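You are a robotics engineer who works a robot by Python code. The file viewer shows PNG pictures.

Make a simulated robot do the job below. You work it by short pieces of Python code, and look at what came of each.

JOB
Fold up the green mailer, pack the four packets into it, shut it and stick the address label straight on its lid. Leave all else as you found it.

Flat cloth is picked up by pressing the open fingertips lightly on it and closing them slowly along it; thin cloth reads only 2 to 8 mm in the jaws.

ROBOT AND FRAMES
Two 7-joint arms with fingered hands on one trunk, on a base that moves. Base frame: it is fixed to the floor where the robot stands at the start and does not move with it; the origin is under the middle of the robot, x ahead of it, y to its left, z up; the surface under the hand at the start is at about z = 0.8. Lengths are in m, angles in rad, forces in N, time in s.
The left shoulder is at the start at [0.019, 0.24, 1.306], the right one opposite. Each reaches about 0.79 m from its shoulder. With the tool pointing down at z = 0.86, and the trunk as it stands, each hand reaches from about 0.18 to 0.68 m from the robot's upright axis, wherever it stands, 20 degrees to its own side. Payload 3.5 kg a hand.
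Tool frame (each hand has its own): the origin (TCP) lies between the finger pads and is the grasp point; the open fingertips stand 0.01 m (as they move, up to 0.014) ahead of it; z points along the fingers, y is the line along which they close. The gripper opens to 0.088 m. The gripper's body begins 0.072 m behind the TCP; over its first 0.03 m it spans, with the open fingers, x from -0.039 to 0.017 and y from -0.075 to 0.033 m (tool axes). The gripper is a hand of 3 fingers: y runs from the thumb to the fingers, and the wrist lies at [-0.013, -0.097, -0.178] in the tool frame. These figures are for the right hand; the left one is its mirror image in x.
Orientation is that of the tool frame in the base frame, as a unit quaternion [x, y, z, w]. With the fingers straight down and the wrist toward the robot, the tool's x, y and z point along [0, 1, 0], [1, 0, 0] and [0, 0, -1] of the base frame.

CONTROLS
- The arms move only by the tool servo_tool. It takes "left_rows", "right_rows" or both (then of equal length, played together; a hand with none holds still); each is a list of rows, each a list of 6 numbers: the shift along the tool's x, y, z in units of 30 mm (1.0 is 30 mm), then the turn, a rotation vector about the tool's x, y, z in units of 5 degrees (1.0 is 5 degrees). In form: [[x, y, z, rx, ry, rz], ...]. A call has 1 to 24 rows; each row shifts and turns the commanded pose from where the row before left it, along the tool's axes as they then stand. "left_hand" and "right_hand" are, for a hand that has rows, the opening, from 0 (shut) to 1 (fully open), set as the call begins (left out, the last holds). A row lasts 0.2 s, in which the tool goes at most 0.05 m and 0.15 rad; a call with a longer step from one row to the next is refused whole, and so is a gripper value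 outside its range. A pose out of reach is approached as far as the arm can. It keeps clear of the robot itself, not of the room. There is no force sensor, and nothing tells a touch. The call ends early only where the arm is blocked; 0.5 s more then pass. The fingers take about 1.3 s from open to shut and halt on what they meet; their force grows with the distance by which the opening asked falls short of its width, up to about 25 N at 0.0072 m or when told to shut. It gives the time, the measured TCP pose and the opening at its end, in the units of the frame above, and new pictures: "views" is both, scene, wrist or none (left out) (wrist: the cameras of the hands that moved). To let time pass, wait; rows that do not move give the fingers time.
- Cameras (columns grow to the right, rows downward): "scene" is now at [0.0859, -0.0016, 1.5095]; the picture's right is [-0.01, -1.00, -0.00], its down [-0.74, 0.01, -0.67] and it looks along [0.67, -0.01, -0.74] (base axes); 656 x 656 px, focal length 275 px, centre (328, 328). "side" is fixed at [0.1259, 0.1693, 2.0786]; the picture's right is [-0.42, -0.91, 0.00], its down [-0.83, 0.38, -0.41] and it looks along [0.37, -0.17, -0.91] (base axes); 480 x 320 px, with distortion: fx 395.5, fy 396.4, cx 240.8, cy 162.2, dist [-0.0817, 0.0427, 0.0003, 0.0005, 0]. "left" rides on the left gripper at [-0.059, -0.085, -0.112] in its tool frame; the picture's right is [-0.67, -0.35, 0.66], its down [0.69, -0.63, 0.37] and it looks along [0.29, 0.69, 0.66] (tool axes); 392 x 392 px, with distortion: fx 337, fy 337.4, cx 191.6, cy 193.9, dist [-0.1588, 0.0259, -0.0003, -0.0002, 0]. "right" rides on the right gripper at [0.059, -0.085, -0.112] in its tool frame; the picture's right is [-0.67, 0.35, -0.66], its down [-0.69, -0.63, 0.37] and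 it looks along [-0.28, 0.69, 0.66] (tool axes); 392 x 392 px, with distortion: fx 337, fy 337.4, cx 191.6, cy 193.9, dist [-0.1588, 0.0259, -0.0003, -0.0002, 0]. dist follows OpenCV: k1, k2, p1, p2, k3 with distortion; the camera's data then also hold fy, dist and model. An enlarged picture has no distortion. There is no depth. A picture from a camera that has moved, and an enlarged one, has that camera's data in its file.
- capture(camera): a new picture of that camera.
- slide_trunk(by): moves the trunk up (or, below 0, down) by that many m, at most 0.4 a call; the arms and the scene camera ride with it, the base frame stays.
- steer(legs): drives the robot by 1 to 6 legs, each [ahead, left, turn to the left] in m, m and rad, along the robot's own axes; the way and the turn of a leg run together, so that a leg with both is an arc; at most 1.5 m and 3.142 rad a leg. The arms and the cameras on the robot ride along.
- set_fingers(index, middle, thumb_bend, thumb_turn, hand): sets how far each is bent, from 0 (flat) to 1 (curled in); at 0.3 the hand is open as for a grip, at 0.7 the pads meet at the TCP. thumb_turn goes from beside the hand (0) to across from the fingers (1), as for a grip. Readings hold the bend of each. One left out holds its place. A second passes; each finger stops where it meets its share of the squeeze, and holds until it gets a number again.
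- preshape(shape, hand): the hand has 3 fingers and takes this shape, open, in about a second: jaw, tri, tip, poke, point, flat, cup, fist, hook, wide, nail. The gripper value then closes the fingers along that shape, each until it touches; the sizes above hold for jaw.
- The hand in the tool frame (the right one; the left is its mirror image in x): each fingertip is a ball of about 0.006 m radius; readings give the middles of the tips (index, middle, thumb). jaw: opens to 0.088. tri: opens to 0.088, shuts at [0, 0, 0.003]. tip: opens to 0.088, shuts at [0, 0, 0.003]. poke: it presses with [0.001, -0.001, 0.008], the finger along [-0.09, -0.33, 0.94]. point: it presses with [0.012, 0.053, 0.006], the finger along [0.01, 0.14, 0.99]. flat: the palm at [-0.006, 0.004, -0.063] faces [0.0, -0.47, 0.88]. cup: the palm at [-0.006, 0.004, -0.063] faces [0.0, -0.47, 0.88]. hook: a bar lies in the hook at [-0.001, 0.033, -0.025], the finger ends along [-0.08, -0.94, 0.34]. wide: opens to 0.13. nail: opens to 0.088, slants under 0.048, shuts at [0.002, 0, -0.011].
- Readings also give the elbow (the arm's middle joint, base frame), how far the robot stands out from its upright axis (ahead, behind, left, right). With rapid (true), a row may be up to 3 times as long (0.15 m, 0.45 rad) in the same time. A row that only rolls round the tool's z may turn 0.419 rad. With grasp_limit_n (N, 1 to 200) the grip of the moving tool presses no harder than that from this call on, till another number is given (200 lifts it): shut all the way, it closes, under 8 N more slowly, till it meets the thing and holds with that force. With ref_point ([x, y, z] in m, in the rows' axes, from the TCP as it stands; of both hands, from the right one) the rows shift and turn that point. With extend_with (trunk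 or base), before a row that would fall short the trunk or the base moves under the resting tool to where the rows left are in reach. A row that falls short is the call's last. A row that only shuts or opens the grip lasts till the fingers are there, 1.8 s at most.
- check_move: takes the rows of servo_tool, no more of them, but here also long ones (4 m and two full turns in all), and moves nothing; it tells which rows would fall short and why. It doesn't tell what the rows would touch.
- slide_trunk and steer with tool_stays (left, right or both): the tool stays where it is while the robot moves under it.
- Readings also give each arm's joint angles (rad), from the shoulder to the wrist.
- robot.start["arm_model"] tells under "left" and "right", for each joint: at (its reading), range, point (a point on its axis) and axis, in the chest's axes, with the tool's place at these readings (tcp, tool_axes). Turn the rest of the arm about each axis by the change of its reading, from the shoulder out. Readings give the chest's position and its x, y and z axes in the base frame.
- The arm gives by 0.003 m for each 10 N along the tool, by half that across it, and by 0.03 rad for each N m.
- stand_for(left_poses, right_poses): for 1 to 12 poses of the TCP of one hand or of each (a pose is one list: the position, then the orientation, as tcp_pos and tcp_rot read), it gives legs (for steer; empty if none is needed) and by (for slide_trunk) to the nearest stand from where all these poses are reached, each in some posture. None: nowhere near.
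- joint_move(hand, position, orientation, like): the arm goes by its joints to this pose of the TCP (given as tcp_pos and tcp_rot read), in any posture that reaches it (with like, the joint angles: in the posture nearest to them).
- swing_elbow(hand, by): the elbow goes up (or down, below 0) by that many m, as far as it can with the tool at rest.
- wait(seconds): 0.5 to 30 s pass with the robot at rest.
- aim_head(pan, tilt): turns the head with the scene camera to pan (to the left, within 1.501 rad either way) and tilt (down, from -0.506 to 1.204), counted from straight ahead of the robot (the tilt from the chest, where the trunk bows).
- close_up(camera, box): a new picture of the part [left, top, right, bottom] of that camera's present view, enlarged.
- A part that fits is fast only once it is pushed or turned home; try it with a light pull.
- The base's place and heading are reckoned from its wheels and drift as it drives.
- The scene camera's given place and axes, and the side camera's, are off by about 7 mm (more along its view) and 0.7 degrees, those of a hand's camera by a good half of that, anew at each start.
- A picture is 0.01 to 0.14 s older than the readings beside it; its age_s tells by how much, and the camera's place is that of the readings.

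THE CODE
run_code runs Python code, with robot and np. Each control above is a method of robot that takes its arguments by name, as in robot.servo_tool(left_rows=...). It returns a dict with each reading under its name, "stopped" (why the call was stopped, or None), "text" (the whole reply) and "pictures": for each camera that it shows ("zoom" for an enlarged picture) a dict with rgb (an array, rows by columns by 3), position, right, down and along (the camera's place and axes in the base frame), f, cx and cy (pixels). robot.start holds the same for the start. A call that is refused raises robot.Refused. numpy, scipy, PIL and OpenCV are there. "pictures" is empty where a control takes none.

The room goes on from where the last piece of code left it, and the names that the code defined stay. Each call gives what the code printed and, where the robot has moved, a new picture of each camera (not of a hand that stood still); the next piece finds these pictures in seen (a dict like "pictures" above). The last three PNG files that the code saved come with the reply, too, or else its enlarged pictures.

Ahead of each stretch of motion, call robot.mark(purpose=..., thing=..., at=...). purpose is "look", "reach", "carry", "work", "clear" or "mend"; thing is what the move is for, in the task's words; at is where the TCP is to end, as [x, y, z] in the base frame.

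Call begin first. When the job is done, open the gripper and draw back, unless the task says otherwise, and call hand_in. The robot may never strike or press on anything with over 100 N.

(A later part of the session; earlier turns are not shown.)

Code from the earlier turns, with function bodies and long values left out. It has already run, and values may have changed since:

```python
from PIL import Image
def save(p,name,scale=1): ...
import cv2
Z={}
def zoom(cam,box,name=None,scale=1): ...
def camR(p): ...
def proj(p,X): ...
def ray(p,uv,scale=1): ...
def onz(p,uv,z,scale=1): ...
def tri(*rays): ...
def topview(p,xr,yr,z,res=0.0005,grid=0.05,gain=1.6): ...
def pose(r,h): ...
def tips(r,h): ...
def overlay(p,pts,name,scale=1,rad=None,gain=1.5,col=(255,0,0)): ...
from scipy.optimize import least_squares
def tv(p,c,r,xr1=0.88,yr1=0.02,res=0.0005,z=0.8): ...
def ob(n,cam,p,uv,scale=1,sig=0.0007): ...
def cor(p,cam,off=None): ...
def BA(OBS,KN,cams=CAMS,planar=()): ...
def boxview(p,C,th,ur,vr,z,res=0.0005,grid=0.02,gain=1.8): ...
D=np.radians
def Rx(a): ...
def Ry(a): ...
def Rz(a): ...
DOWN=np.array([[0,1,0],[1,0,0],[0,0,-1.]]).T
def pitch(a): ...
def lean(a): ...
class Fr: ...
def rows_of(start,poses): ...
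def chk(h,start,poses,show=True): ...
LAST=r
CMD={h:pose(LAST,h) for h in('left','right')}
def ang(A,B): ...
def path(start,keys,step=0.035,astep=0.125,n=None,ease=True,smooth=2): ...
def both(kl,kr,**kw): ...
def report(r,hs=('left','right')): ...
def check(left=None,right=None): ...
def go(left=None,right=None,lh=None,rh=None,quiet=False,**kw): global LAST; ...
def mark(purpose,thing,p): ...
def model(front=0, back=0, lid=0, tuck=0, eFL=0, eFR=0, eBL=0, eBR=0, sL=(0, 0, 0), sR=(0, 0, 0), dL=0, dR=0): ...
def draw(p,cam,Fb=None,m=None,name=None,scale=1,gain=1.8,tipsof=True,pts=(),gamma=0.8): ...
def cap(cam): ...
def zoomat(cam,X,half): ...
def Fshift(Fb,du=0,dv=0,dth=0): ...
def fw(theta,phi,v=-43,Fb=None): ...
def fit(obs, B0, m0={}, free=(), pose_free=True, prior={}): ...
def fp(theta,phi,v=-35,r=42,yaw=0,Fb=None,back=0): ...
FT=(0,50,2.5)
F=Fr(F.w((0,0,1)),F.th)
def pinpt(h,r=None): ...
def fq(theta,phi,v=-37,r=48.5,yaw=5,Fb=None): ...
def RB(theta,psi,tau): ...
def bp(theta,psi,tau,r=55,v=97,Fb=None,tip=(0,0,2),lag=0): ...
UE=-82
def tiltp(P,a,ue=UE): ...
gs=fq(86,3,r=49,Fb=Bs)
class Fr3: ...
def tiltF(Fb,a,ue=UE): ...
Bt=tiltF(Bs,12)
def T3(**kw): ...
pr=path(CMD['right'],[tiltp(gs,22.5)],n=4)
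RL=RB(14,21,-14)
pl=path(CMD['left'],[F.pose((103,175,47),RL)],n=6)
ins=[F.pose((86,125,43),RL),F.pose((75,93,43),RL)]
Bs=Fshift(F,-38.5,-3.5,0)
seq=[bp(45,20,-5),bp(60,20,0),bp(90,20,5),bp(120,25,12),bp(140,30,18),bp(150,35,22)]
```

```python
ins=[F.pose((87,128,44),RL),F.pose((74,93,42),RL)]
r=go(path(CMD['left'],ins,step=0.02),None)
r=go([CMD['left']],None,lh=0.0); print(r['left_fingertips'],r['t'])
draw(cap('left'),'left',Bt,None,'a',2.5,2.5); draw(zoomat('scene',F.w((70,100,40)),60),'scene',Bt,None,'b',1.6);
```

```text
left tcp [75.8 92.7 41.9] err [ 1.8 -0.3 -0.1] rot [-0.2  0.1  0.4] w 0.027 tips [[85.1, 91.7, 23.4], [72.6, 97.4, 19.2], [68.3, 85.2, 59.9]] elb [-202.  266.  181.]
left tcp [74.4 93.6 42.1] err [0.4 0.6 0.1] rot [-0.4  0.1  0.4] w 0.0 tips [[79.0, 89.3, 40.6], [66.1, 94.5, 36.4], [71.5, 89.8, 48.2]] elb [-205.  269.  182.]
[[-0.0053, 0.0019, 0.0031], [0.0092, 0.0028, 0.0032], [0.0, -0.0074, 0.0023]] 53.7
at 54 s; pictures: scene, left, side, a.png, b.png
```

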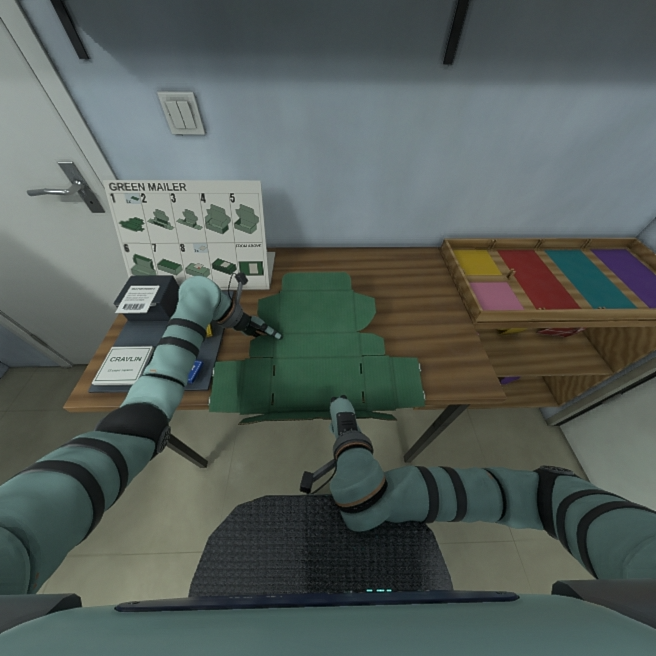

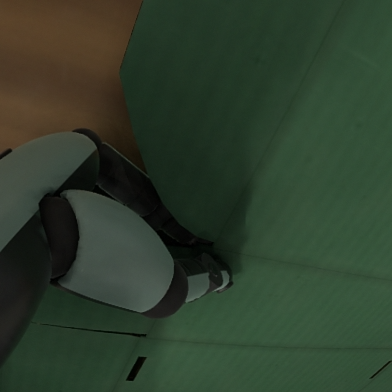

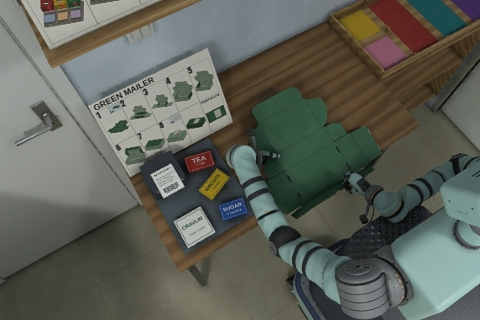

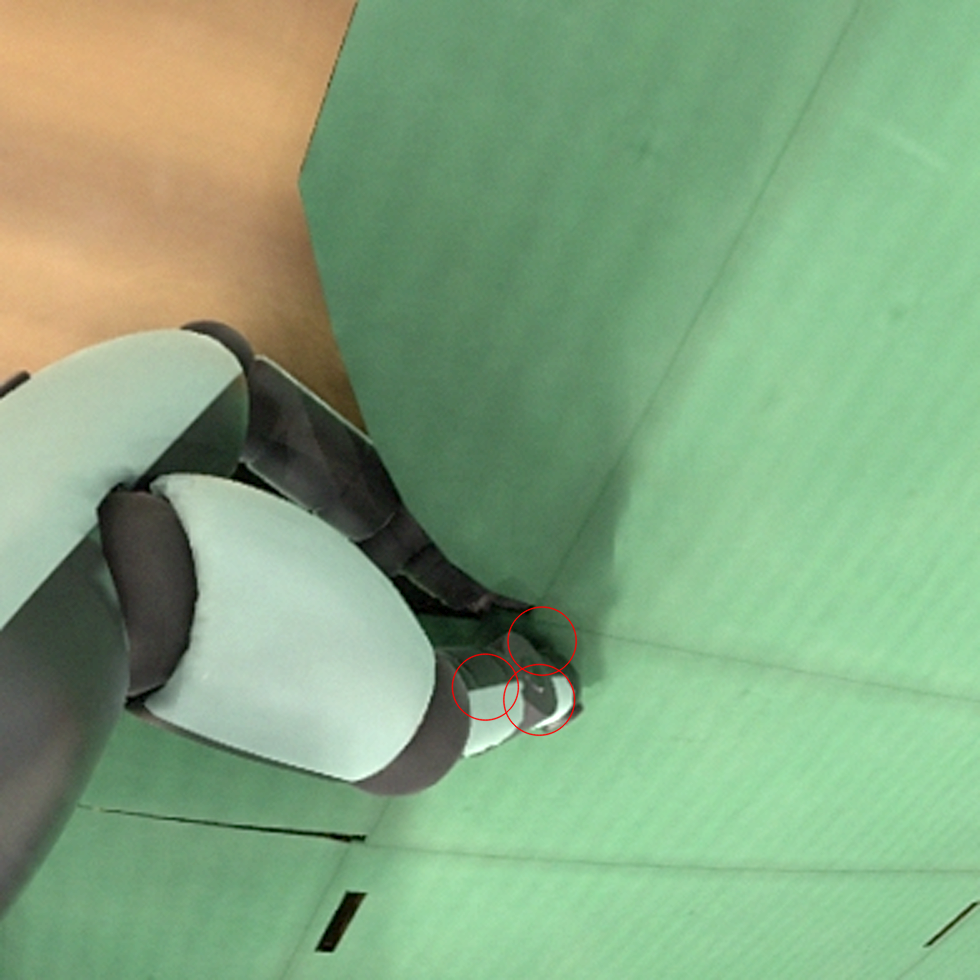

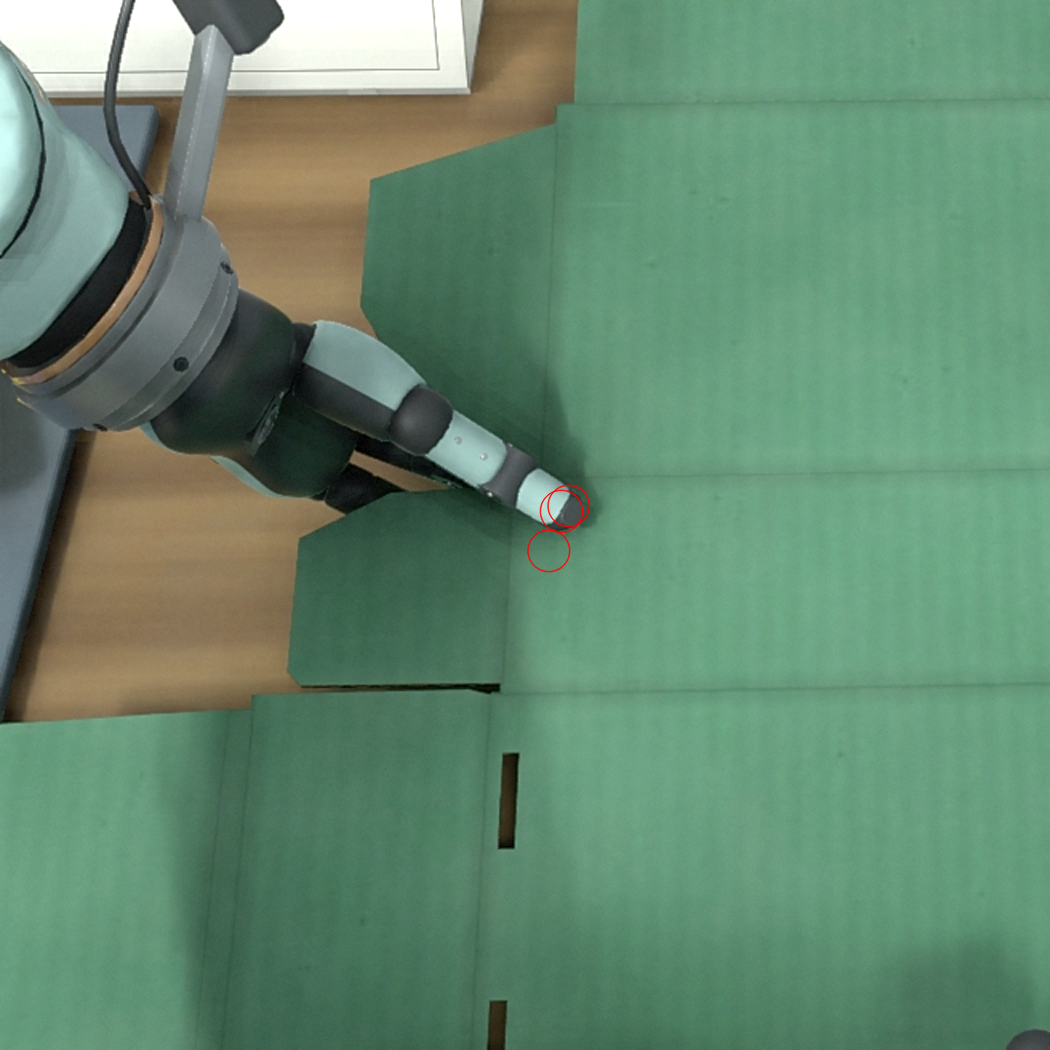

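```python
mark('reach','green mailer: hold the base',F.w((-70,-10,15)))
r=go(None,[CMD['right']],rh=1.0); print(r['right_fingertips'],r['t'])
draw(cap('right'),'right',Bt,None,'c',2.5,2.5); draw(zoomat('scene',F.w((0,0,0)),115),'scene',Bt,None,'b',1.6);draw(zoomat('side',F.w((-60,0,0)),60),'side',Bt,None,'s',2.5);
```

```text
right tcp [-119.6  -38.6   40.2] err [ 0.1 -0.6  0.1] rot [-0.2 -0.  -0.1] w 0.0874 tips [[-75.0, -33.4, 60.5], [-72.5, -48.1, 57.8], [-165.0, -39.4, 17.6]] elb [-303. -352.  142.]
[[0.005, 0.049, 0.0013], [-0.0099, 0.0501, 0.0036], [-0.0009, -0.0507, 0.0008]] 55.8
at 56 s; pictures: scene, right, side, c.png, b.png, s.png
```

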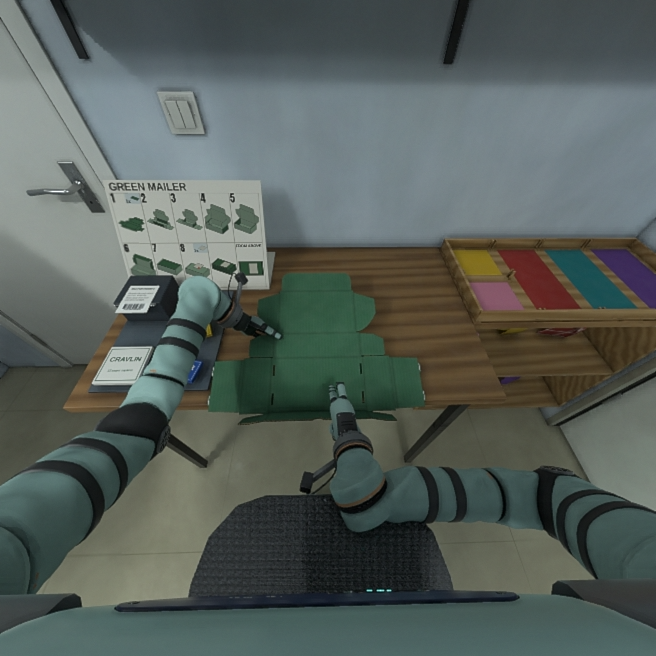

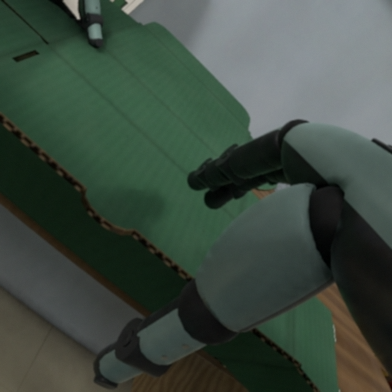

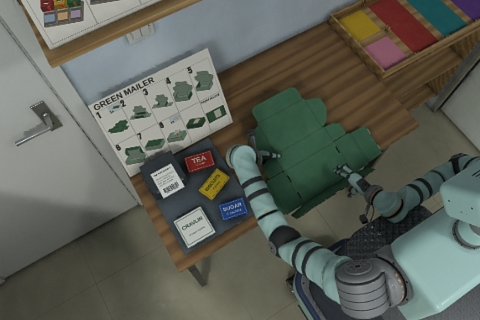

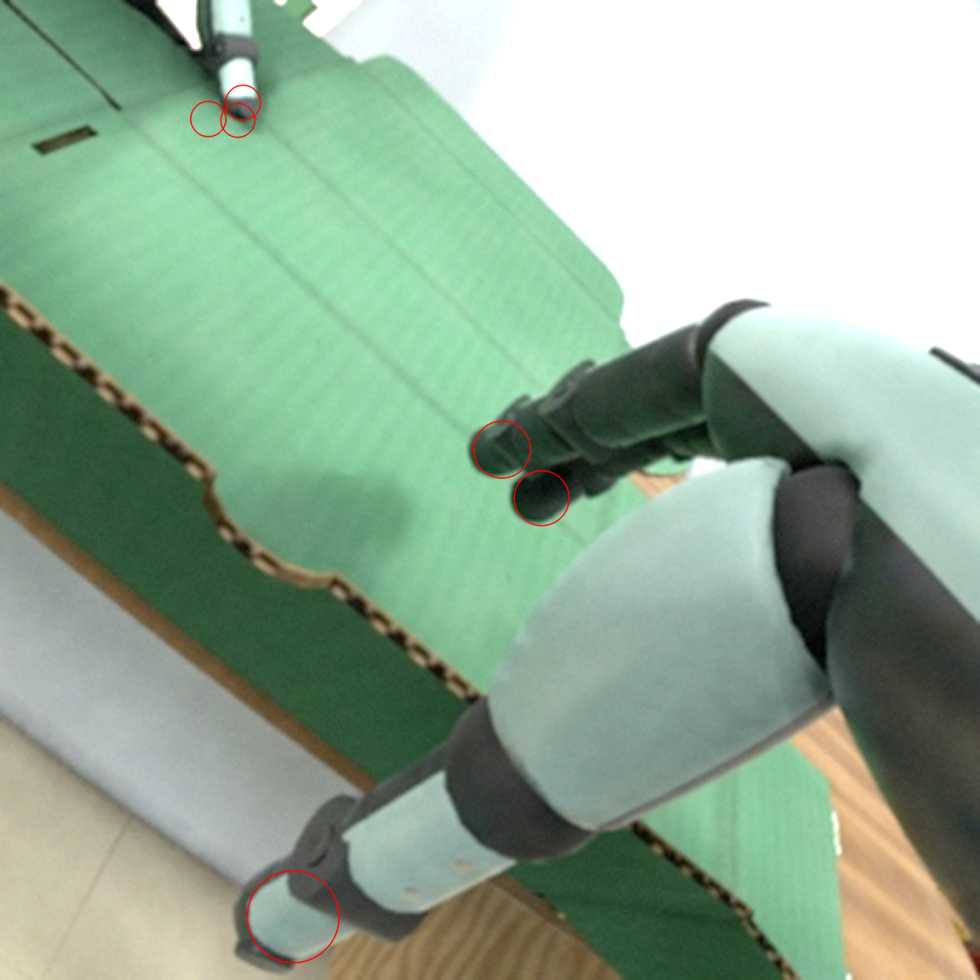

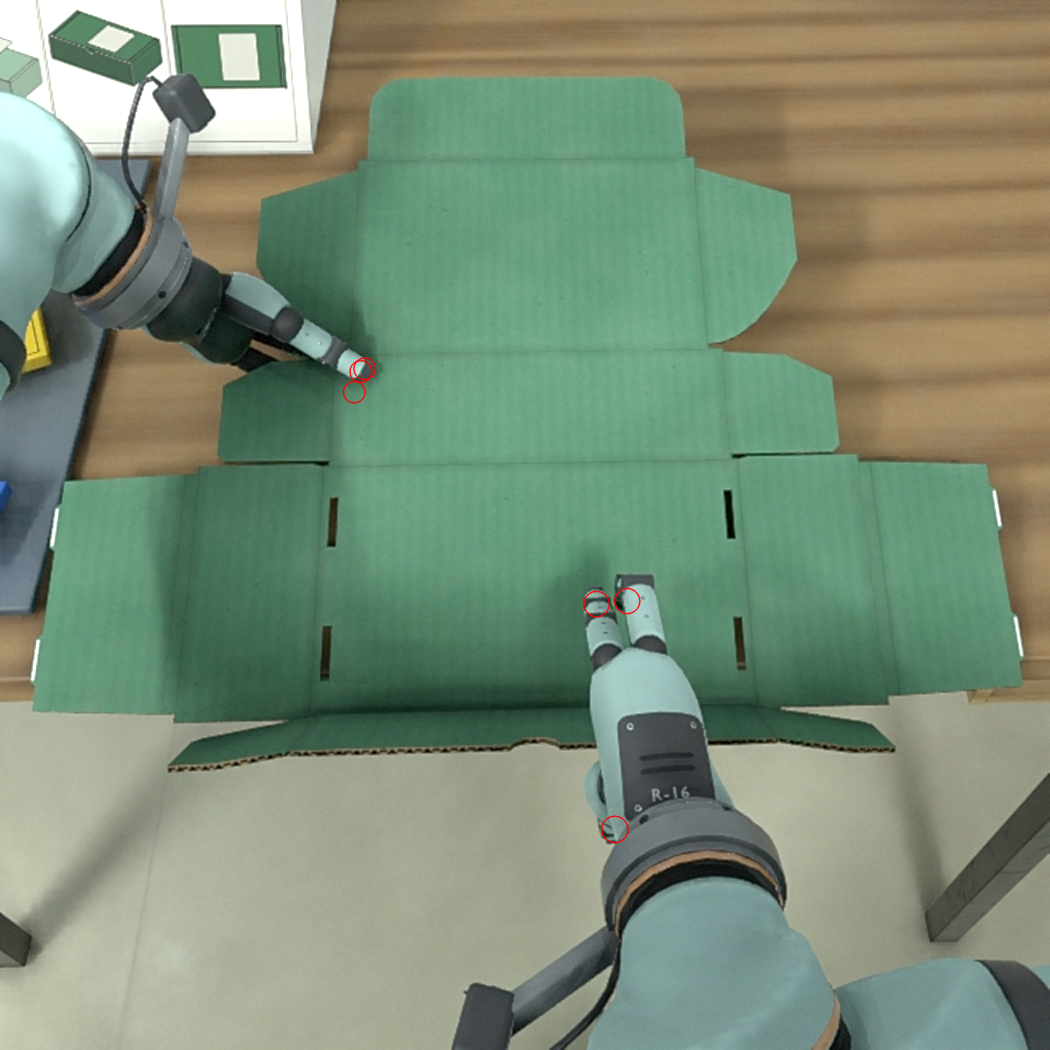

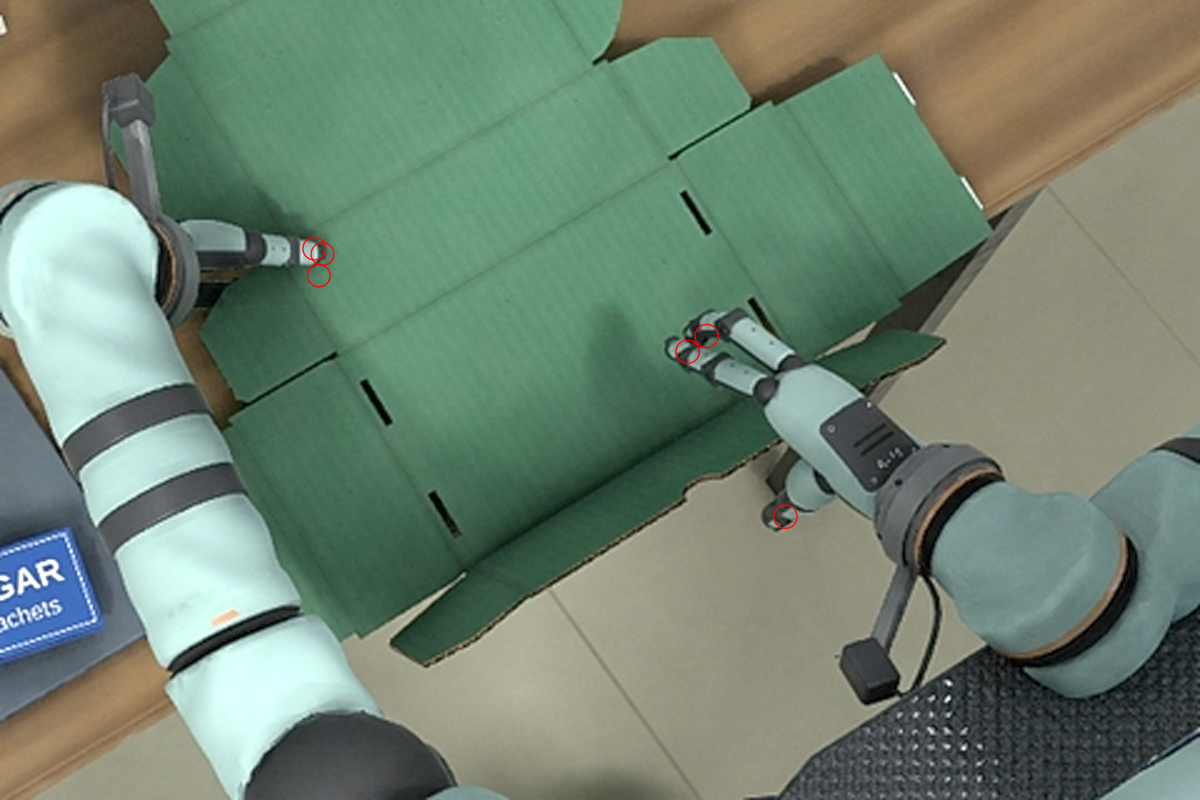

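```python
def fit3(obs,B0,m0={},free=(),tilt0=None):
    def mk(v):
        m={k:(list(x) if isinstance(x,(tuple,list)) else x) for k,x in m0.items()}
        for k,x in zip(free,v[4:]): m[k]=x
        return tiltF(Fshift(B0,*v[:3]),v[3]),m
    def res(v):
        Fb,m=mk(v); M=model(**m); r=[]
        for nm,uv,pan,i in obs:
            p=Z[nm]; q=cor(p,p['cam']); P=M[pan]
            X=Fb.w(P.mean(0) if i=='c' else (P[i] if isinstance(i,int) else P[i[0]]*(1-i[2])+P[i[1]]*i[2])); d=(X-q['position'])@q['along']
            r+=list((proj(q,X)-np.array(uv)/p['scale'])*d/q['f']*1000)
        return r
    s=least_squares(res,np.r_[0,0,0,tilt0,[m0[k] for k in free]]); print(s.x,np.round(s.fun.reshape(-1,2),1).tolist()); return Fshift(B0,*s.x[:3]),s.x
Bs,x=fit3([('b',(333,521),'slot11','c'),('b',(325,653),'slot1-1','c'),('b',(729,514),'slot-11','c'),('b',(740,643),'slot-1-1','c'),('b',(359,160),'lid',2),('b',(694,158),'lid',1),('b',(288,753),'front',5),('b',(511,748),'front',4),('b',(559,747),'front',2),('b',(168,770),'eFL',3),('b',(895,749),'eFR',3),('c',(64,140),'slot11','c'),('c',(210,472),'front',4),('c',(333,580),'front',2)],Bs,dict(front=75,back=0,eFL=-10,eFR=-10),['front','back','eFL','eFR'],15)
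print(F.b(Bs.C),np.degrees(Bs.th-F.th))
```

```text
[  1.6996   0.7047   0.2566  15.1712  69.5546  -0.4138 -10.0944  -9.6997] [[0.0, 0.5], [0.7, 0.6], [0.2, -0.6], [-0.4, 0.3], [0.6, 0.8], [-0.2, -1.0], [0.6, 0.8], [-1.1, 0.3], [-0.5, 0.2], [0.2, -0.0], [-0.4, -0.1], [1.3, 0.5], [0.2, -0.3], [-0.1, -1.3]]
[-36.8004  -2.7953   0.    ] 0.25663813319324
at 56 s; pictures: none, as the robot has not moved
```

```python
PL=pinpt('left'); print(PL); Pl=F.b(CMD['left'][0]+CMD['left'][1]@PL/1000); print(Pl,Bs.b(F.w(Pl)))
VL=Bs.b(F.w(Pl))[1]; RR=50.3
def lp(al,th,psi,tau,r=RR,lead=0):
    Fb=tiltF(Bs,al); b=th-al
    return Fb.pose((64+r*np.cos(D(b)),VL,0.8+r*np.sin(D(b))),RB(b+lead,psi,tau),PL)
print(F.b(lp(15.2,15,21,-14)[0]),F.b(CMD['left'][0]))
def rp(al,dh=0,phi=8,u=12,v=12): 
    return (tiltF(Bs,al).w((u,v,7.5+dh))-F.R@pitch(phi)@DOWN@np.array(FT)/1000,F.R@pitch(phi)@DOWN)
kr=[F.pose((-55,-15,55),pitch(20)@DOWN,FT),rp(15,14,14),rp(15,2,12)]
pr=path(CMD['right'],kr,step=0.022,astep=0.1); n0=len(pr)
steps=[(12.5,20.5,-13,1,-1),(10,26,-12,2,-2),(7.5,31.5,-10,3,-2),(5,37.5,-9,4,-3),(2.5,43.5,-7,5,-3),(0,50,-5,5,-4),(0,52,-5,5,-6)]
pl=[CMD['left']]*n0+[lp(a,t,21,tau,lead=l) for a,t,tau,l,dh in steps]
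pr+=[rp(a,dh,8+a*0.27) for a,t,tau,l,dh in steps]
seq=[lp(0,t,psi,tau,49.5,5) for t,psi,tau in [(70,21,0),(90,21,5),(110,23,10),(125,25,13)]]
print(len(pr)); check(pl+seq,pr)
```

```text
[ 0.975 -2.525  2.725]
[71.5518 90.3107 43.2352] [108.7681  92.6198  43.2352]
[73.8121 93.034  41.1171] [74. 93. 42.]
12
CHECK: every row is in reach
at 56 s; pictures: scene, side
```

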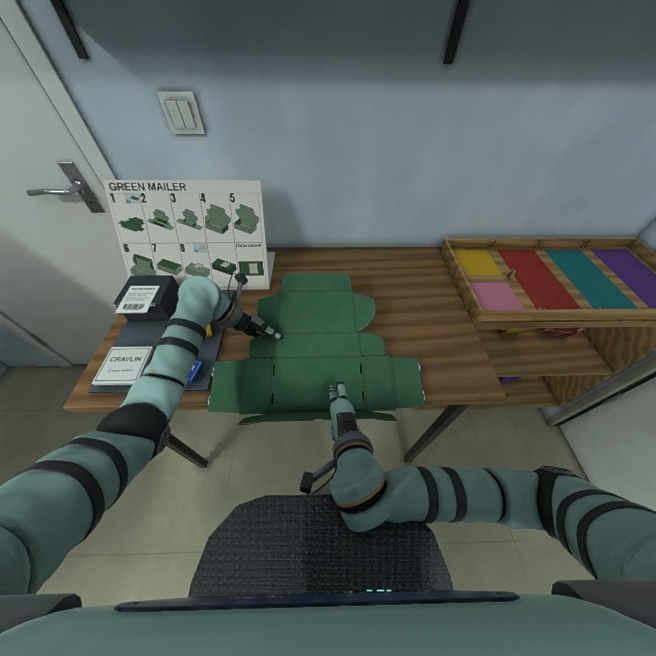

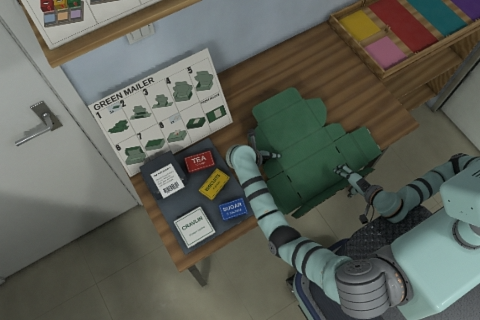

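```python
def rp(al,dh=0,phi=8,u=4,v=25):
    Fb=tiltF(Bs,al); return Fb.pose((u,v,7.5+dh),pitch(phi)@DOWN,FT)
kr=[F.pose((-62,0,52),pitch(24)@DOWN,FT),rp(15,14),rp(15,2)]
pr=path(CMD['right'],kr,step=0.022,astep=0.1); n0=len(pr)
pl=[CMD['left']]*n0+[lp(a,t,21,tau,lead=l) for a,t,tau,l,dh in steps]
pr+=[rp(a,dh) for a,t,tau,l,dh in steps]
if check(pl+seq,pr):
    mark('work','green mailer: back wall',pl[-1])
    r=go(pl,pr); print(r['left_fingertips'],r['right_fingertips'])
    m=model(75,50,eFL=-10,eFR=-10)
    draw(cap('right'),'right',Bs,m,'c',2.5,2.5); draw(zoomat('scene',F.w((0,0,40)),115),'scene',Bs,m,'b',1.6);draw(cap('left'),'left',Bs,m,'a',2.5,2.5);
```

```text
CHECK: every row is in reach
left tcp [61.4 94.5 40.2] err [ 0.7  1.8 -0.6] rot [-0.1  0.4  0.3] w 0.0 tips [[67.6, 88.7, 41.2], [57.6, 95.2, 31.2], [57.8, 90.9, 44.2]] elb [-294.  285.  130.]
right tcp [-84.1  21.4   3.3] err [-1.3 -0.6  6.3] rot [-0.2 -1.3 -0.2] w 0.0876 tips [[-35.1, 26.7, 8.4], [-33.6, 11.8, 8.7], [-133.7, 21.7, -5.5]] elb [-278. -270.  134.]
[[-0.006, 0.0042, 0.0043], [0.0093, 0.0015, 0.0029], [-0.0025, -0.0055, 0.0024]] [[0.0052, 0.0492, 0.0029], [-0.0097, 0.0507, 0.0029], [0.0003, -0.0504, 0.0006]]
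at 59 s; pictures: scene, right, left, side, c.png, b.png, a.png
```

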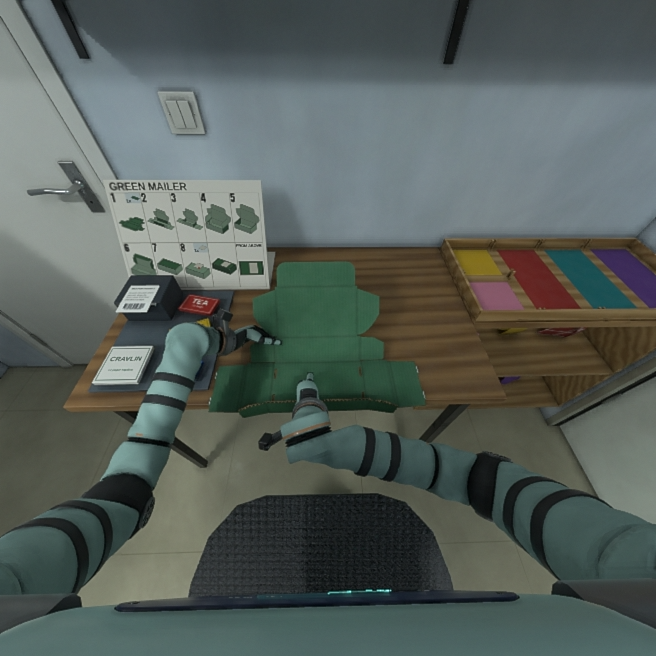

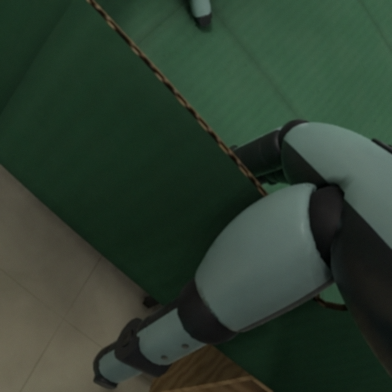

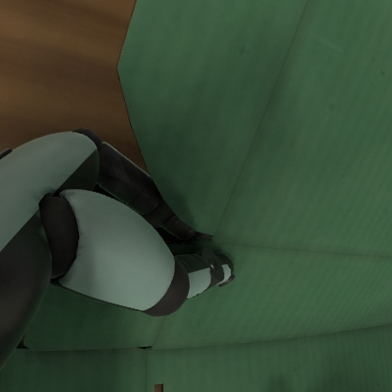

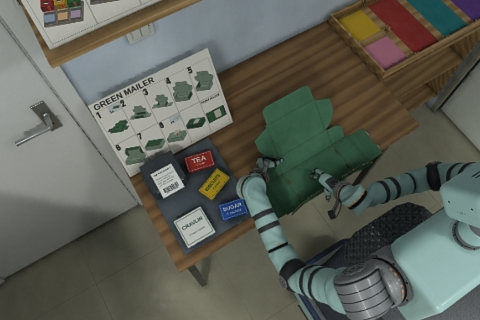

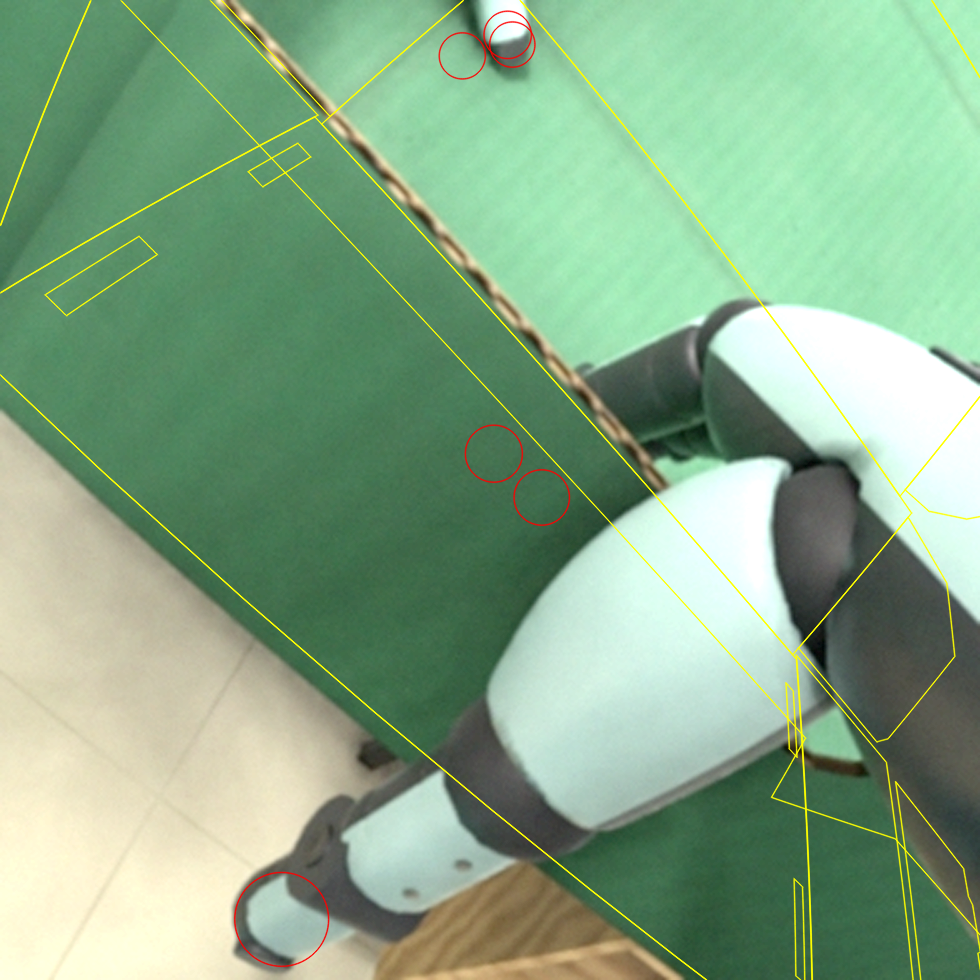

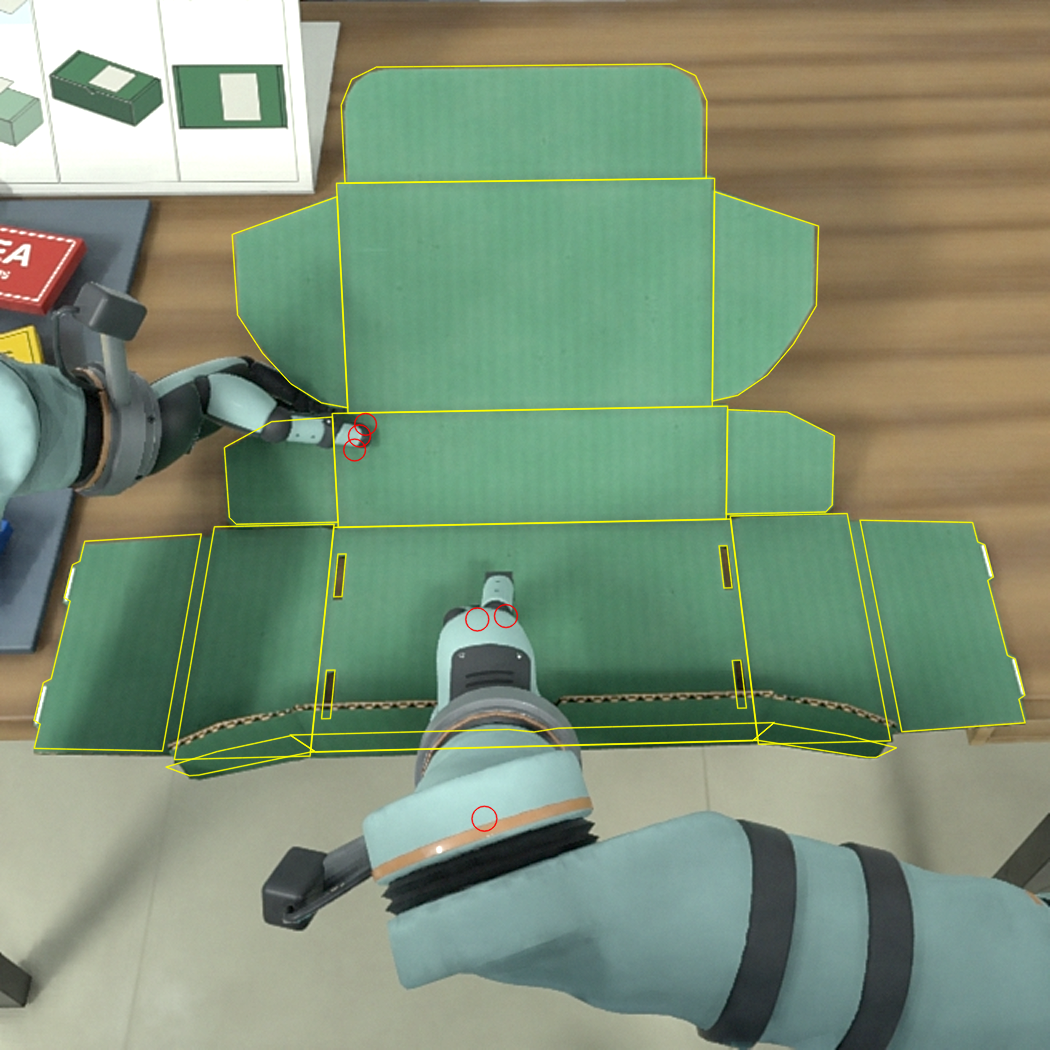

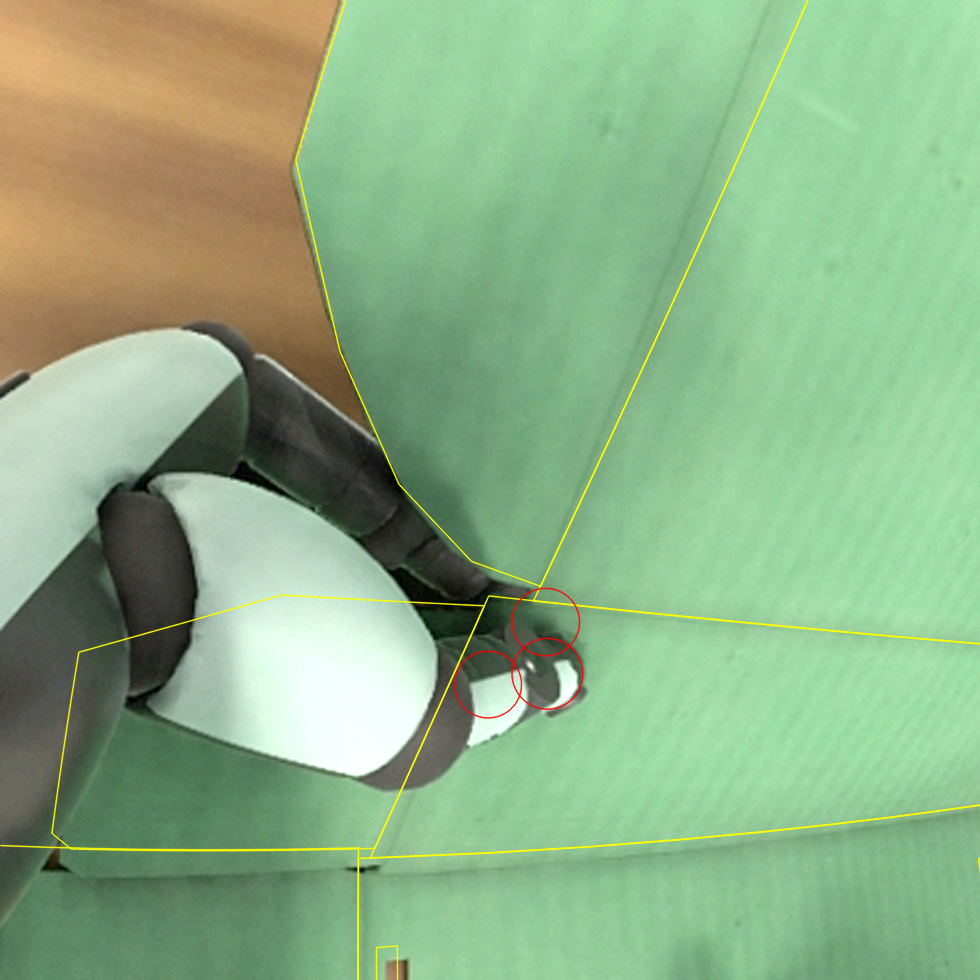

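```python
PL=pinpt('left'); print(PL)
seq=[lp(0,t,psi,tau,r_,l) for t,psi,tau,r_,l in [(60,21,-3,50,4),(70,21,0,49.5,3),(80,21,2,49,3),(90,21,5,49,2),(100,22,7,49,2),(110,23,10,49,1),(122,25,13,49,0)]]
pl=path(CMD['left'],seq,step=0.01,astep=0.11)
if check(pl,None):
    r=go(pl,None); report(r,['right']); print(r['left_fingertips'])
    m=model(88,120,eFL=-10,eFR=-10)
    draw(cap('right'),'right',Bs,m,'c',2.5,2.5); draw(zoomat('scene',F.w((0,0,40)),115),'scene',Bs,m,'b',1.6);draw(cap('left'),'left',Bs,m,'a',2.5,2.5);
```

```text
[-0.425 -1.325  3.   ]
CHECK: every row is in reach
left tcp [ 1.  93.6 49.5] err [-1.1  1.   5.5] rot [-0.6 -0.4  0.4] w 0.0 tips [[0.6, 86.8, 53.1], [8.4, 95.1, 42.1], [-5.9, 91.4, 48.6]] elb [-368.  291.  113.]
right tcp [-84.1  21.8   3.3] err [-1.3 -0.2  6.3] rot [-0.3 -1.4 -0.1] w 0.0876 tips [[-35.3, 27.4, 9.8], [-33.5, 12.3, 8.8], [-133.7, 21.9, -5.5]] elb [-276. -269.  135.]
[[-0.0058, 0.0026, 0.0043], [0.0099, 0.0029, 0.0023], [-0.0035, -0.006, 0.0021]]
at 61 s; pictures: scene, left, side, c.png, b.png, a.png
```

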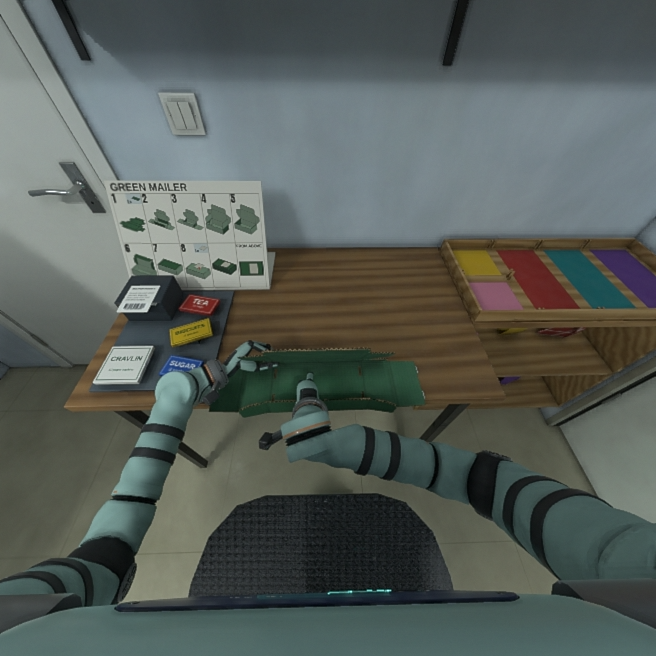

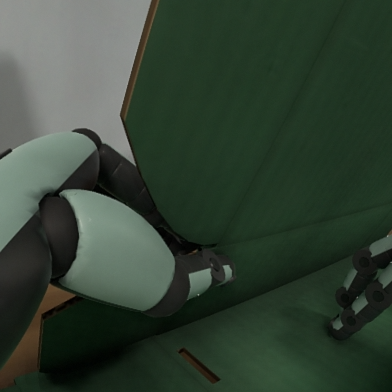

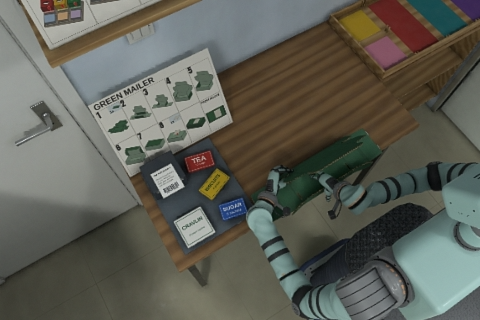

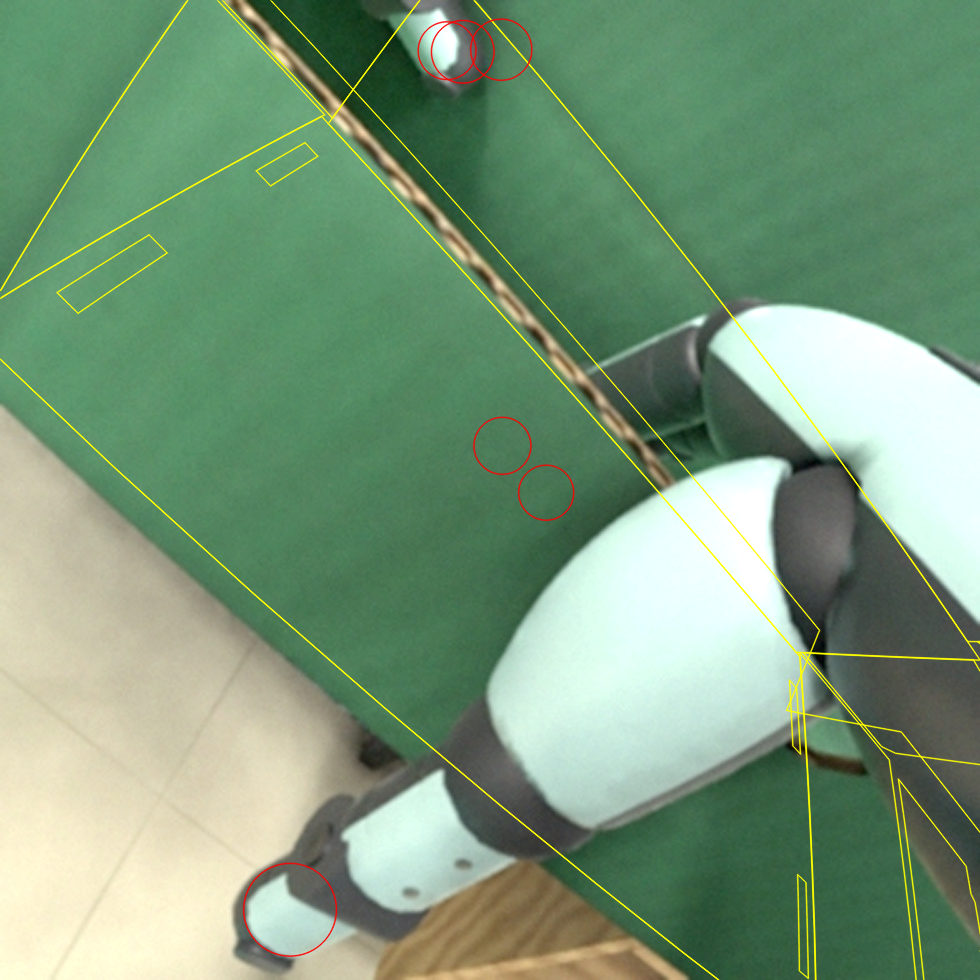

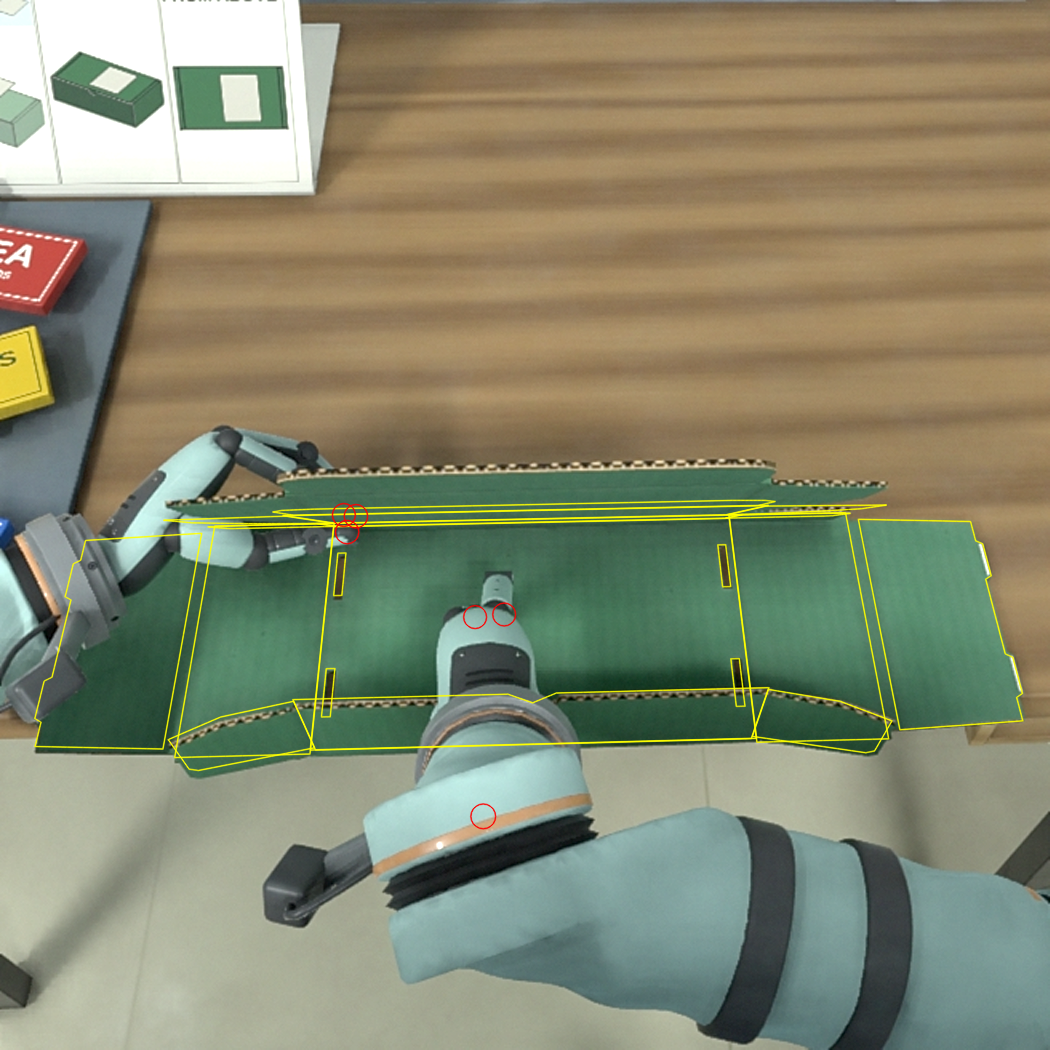

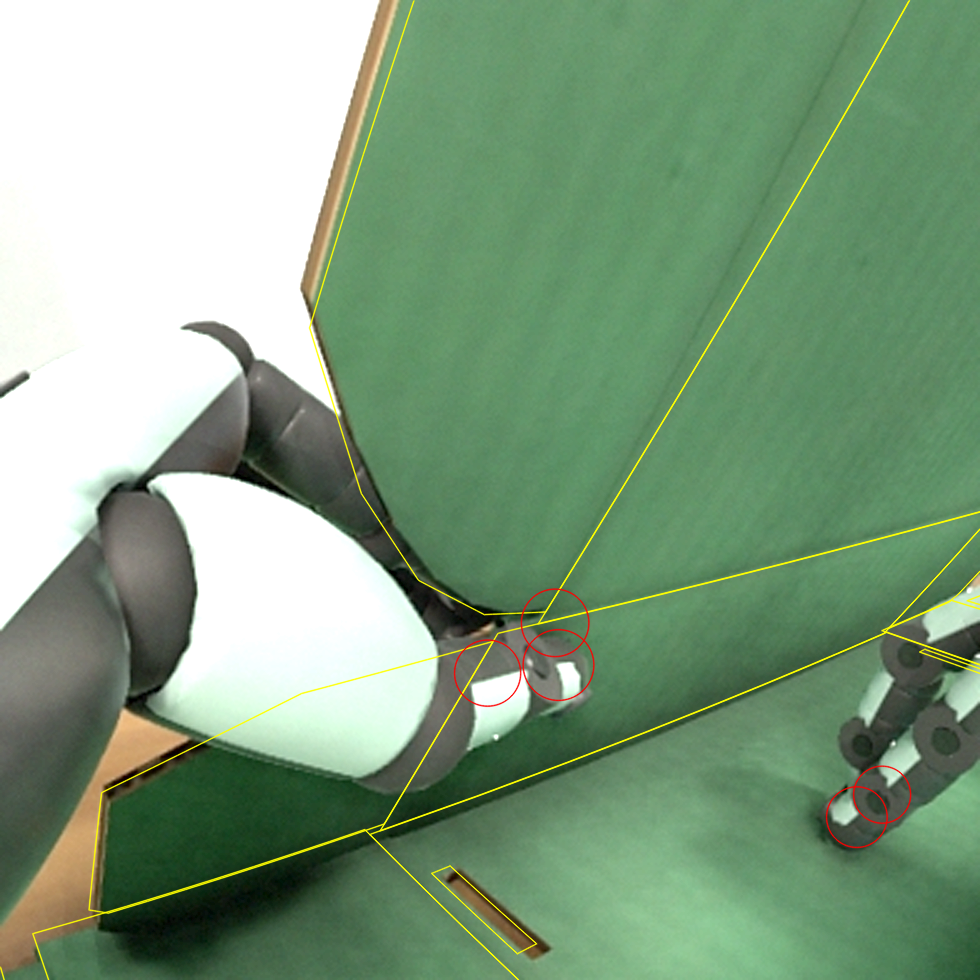

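```python
from matplotlib.path import Path as MP
```

```text
Traceback (most recent call last):
  File "code49", line 2, in <module>
    from matplotlib.path import Path as MP
ModuleNotFoundError: No module named 'matplotlib'
at 61 s; pictures: none, as the robot has not moved
```

```python
def chain(root,tip,L,sign):
    # planar 3-link guess between root and tip, bulging toward sign*y
    root=np.array(root,float); tip=np.array(tip,float); d=tip-root; n=np.linalg.norm(d); e=d/n
    b=np.array([0,sign,0.])-e*e[1]*sign; b/=np.linalg.norm(b); Lt=sum(L)
    a=np.sqrt(max(0,(1-min(n/Lt,1))*24))*0.5
    s=np.cumsum(L)/Lt; return [root]+[root+d*x+b*Lt*a*x*(1-x)*1.05 for x in s[:-1]]+[tip]
def hand(h,P,op=None,tp=None):
    m=1 if h=='right' else -1
    if tp is None:
        y=6+44*op if op>0 else 4.5; tp=np.array([[5,y,2.5],[-9,y,3],[0,-y,2]])
    else: tp=np.array(tp)*1000*[m,1,1]
    C=[]
    for nm,root,t,L,sg,rr in[('idx',(6,22,-64),tp[0],(38,22,17),1,(7.5,7,6.3)),('mid',(-12,24,-66),tp[1],(41,24,17),1,(7.5,7,6.3)),('th',(0,-27,-82),tp[2],(44,28,17),-1,(14,9,7))]:
        q=chain(root,t,L,sg); C+=[(nm+str(i),q[i],q[i+1],rr[i]) for i in range(3)]
    C+=[('palm',(-8,15,-75),(-12,-20,-100),21),('palm2',(-12,-20,-100),(-13,-55,-123),24),('ring',(-13,-66,-137),(-13,-70,-142),39),('wrist',(-13,-90,-168),(-13,-100,-182),45),('cam',(62,-92,-119),(63,-95,-122),17),('brk',(15,-78,-142),(58,-92,-124),8)]
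    return [(n,P[0]+P[1]@(np.array(a)*[m,1,1])/1000,P[0]+P[1]@(np.array(b)*[m,1,1])/1000,r) for n,a,b,r in C]
def samples(M):
    out={}
    for n,P in M.items():
        if n.startswith('slot'): continue
        c=P.mean(0); pts=[]
        for a,b in zip(P,np.roll(P,-1,0)):
            k=int(np.linalg.norm(b-a)/3)+2; E=a+(b-a)*np.linspace(0,1,k)[:,None]; m_=int(np.linalg.norm((a+b)/2-c)/4)+2
            pts+=[c+(E-c)*t for t in np.linspace(0,1,m_)]
        out[n]=np.vstack(pts)
    return out
def segd(X,a,b):
    d=b-a; t=np.clip((X-a)@d/max(d@d,1e-9),0,1); return np.linalg.norm(X-a-t[:,None]*d,axis=1)
def clear(h,P,Fb,M,op=None,tp=None,lim=8,skip=()):
    Sm=samples(M); o=[]
    for n,a,b,r in hand(h,P,op,tp):
        a_,b_=Fb.b(a),Fb.b(b)
        for pn,X in Sm.items():
            if pn in skip: continue
            d=segd(X,a_,b_).min()-r-0.7
            if d<lim: o.append((round(d),n,pn))
        fa,fb=F.b(a),F.b(b); lo=fa if fa[2]<fb[2] else fb
        if lo[2]-r<lim and lo[0]>UE-r: o.append((round(lo[2]-r),n,'table'))
    return sorted(o)
def drawhands(nm,extra=None):
    p=Z[nm]; q=cor(p,p['cam']); sc=p['scale']; im=np.array(Image.open(nm+'.png'))
    for h in('left','right'):
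        for n,a,b,r in hand(h,pose(LAST,h),tp=LAST[h+'_fingertips']):
            for X in(a,b):
                d=(X-q['position'])@q['along']
                if d>0.04: uv=proj(q,X)*sc; cv2.circle(im,(int(np.clip(uv[0],-1e4,1e4)),int(np.clip(uv[1],-1e4,1e4))),int(r/1000*q['f']*sc/d),(255,0,255),1,cv2.LINE_AA)
    Image.fromarray(im).save(nm+'.png')
draw(zoomat('scene',F.w((-40,80,40)),105),'scene',Bs,None,'b',1.6,tipsof=False); drawhands('b')
draw(zoomat('side',F.w((-60,80,80)),55),'side',Bs,None,'s',2.5,tipsof=False); drawhands('s')
```

```text
at 61 s; pictures: b.png, s.png
```

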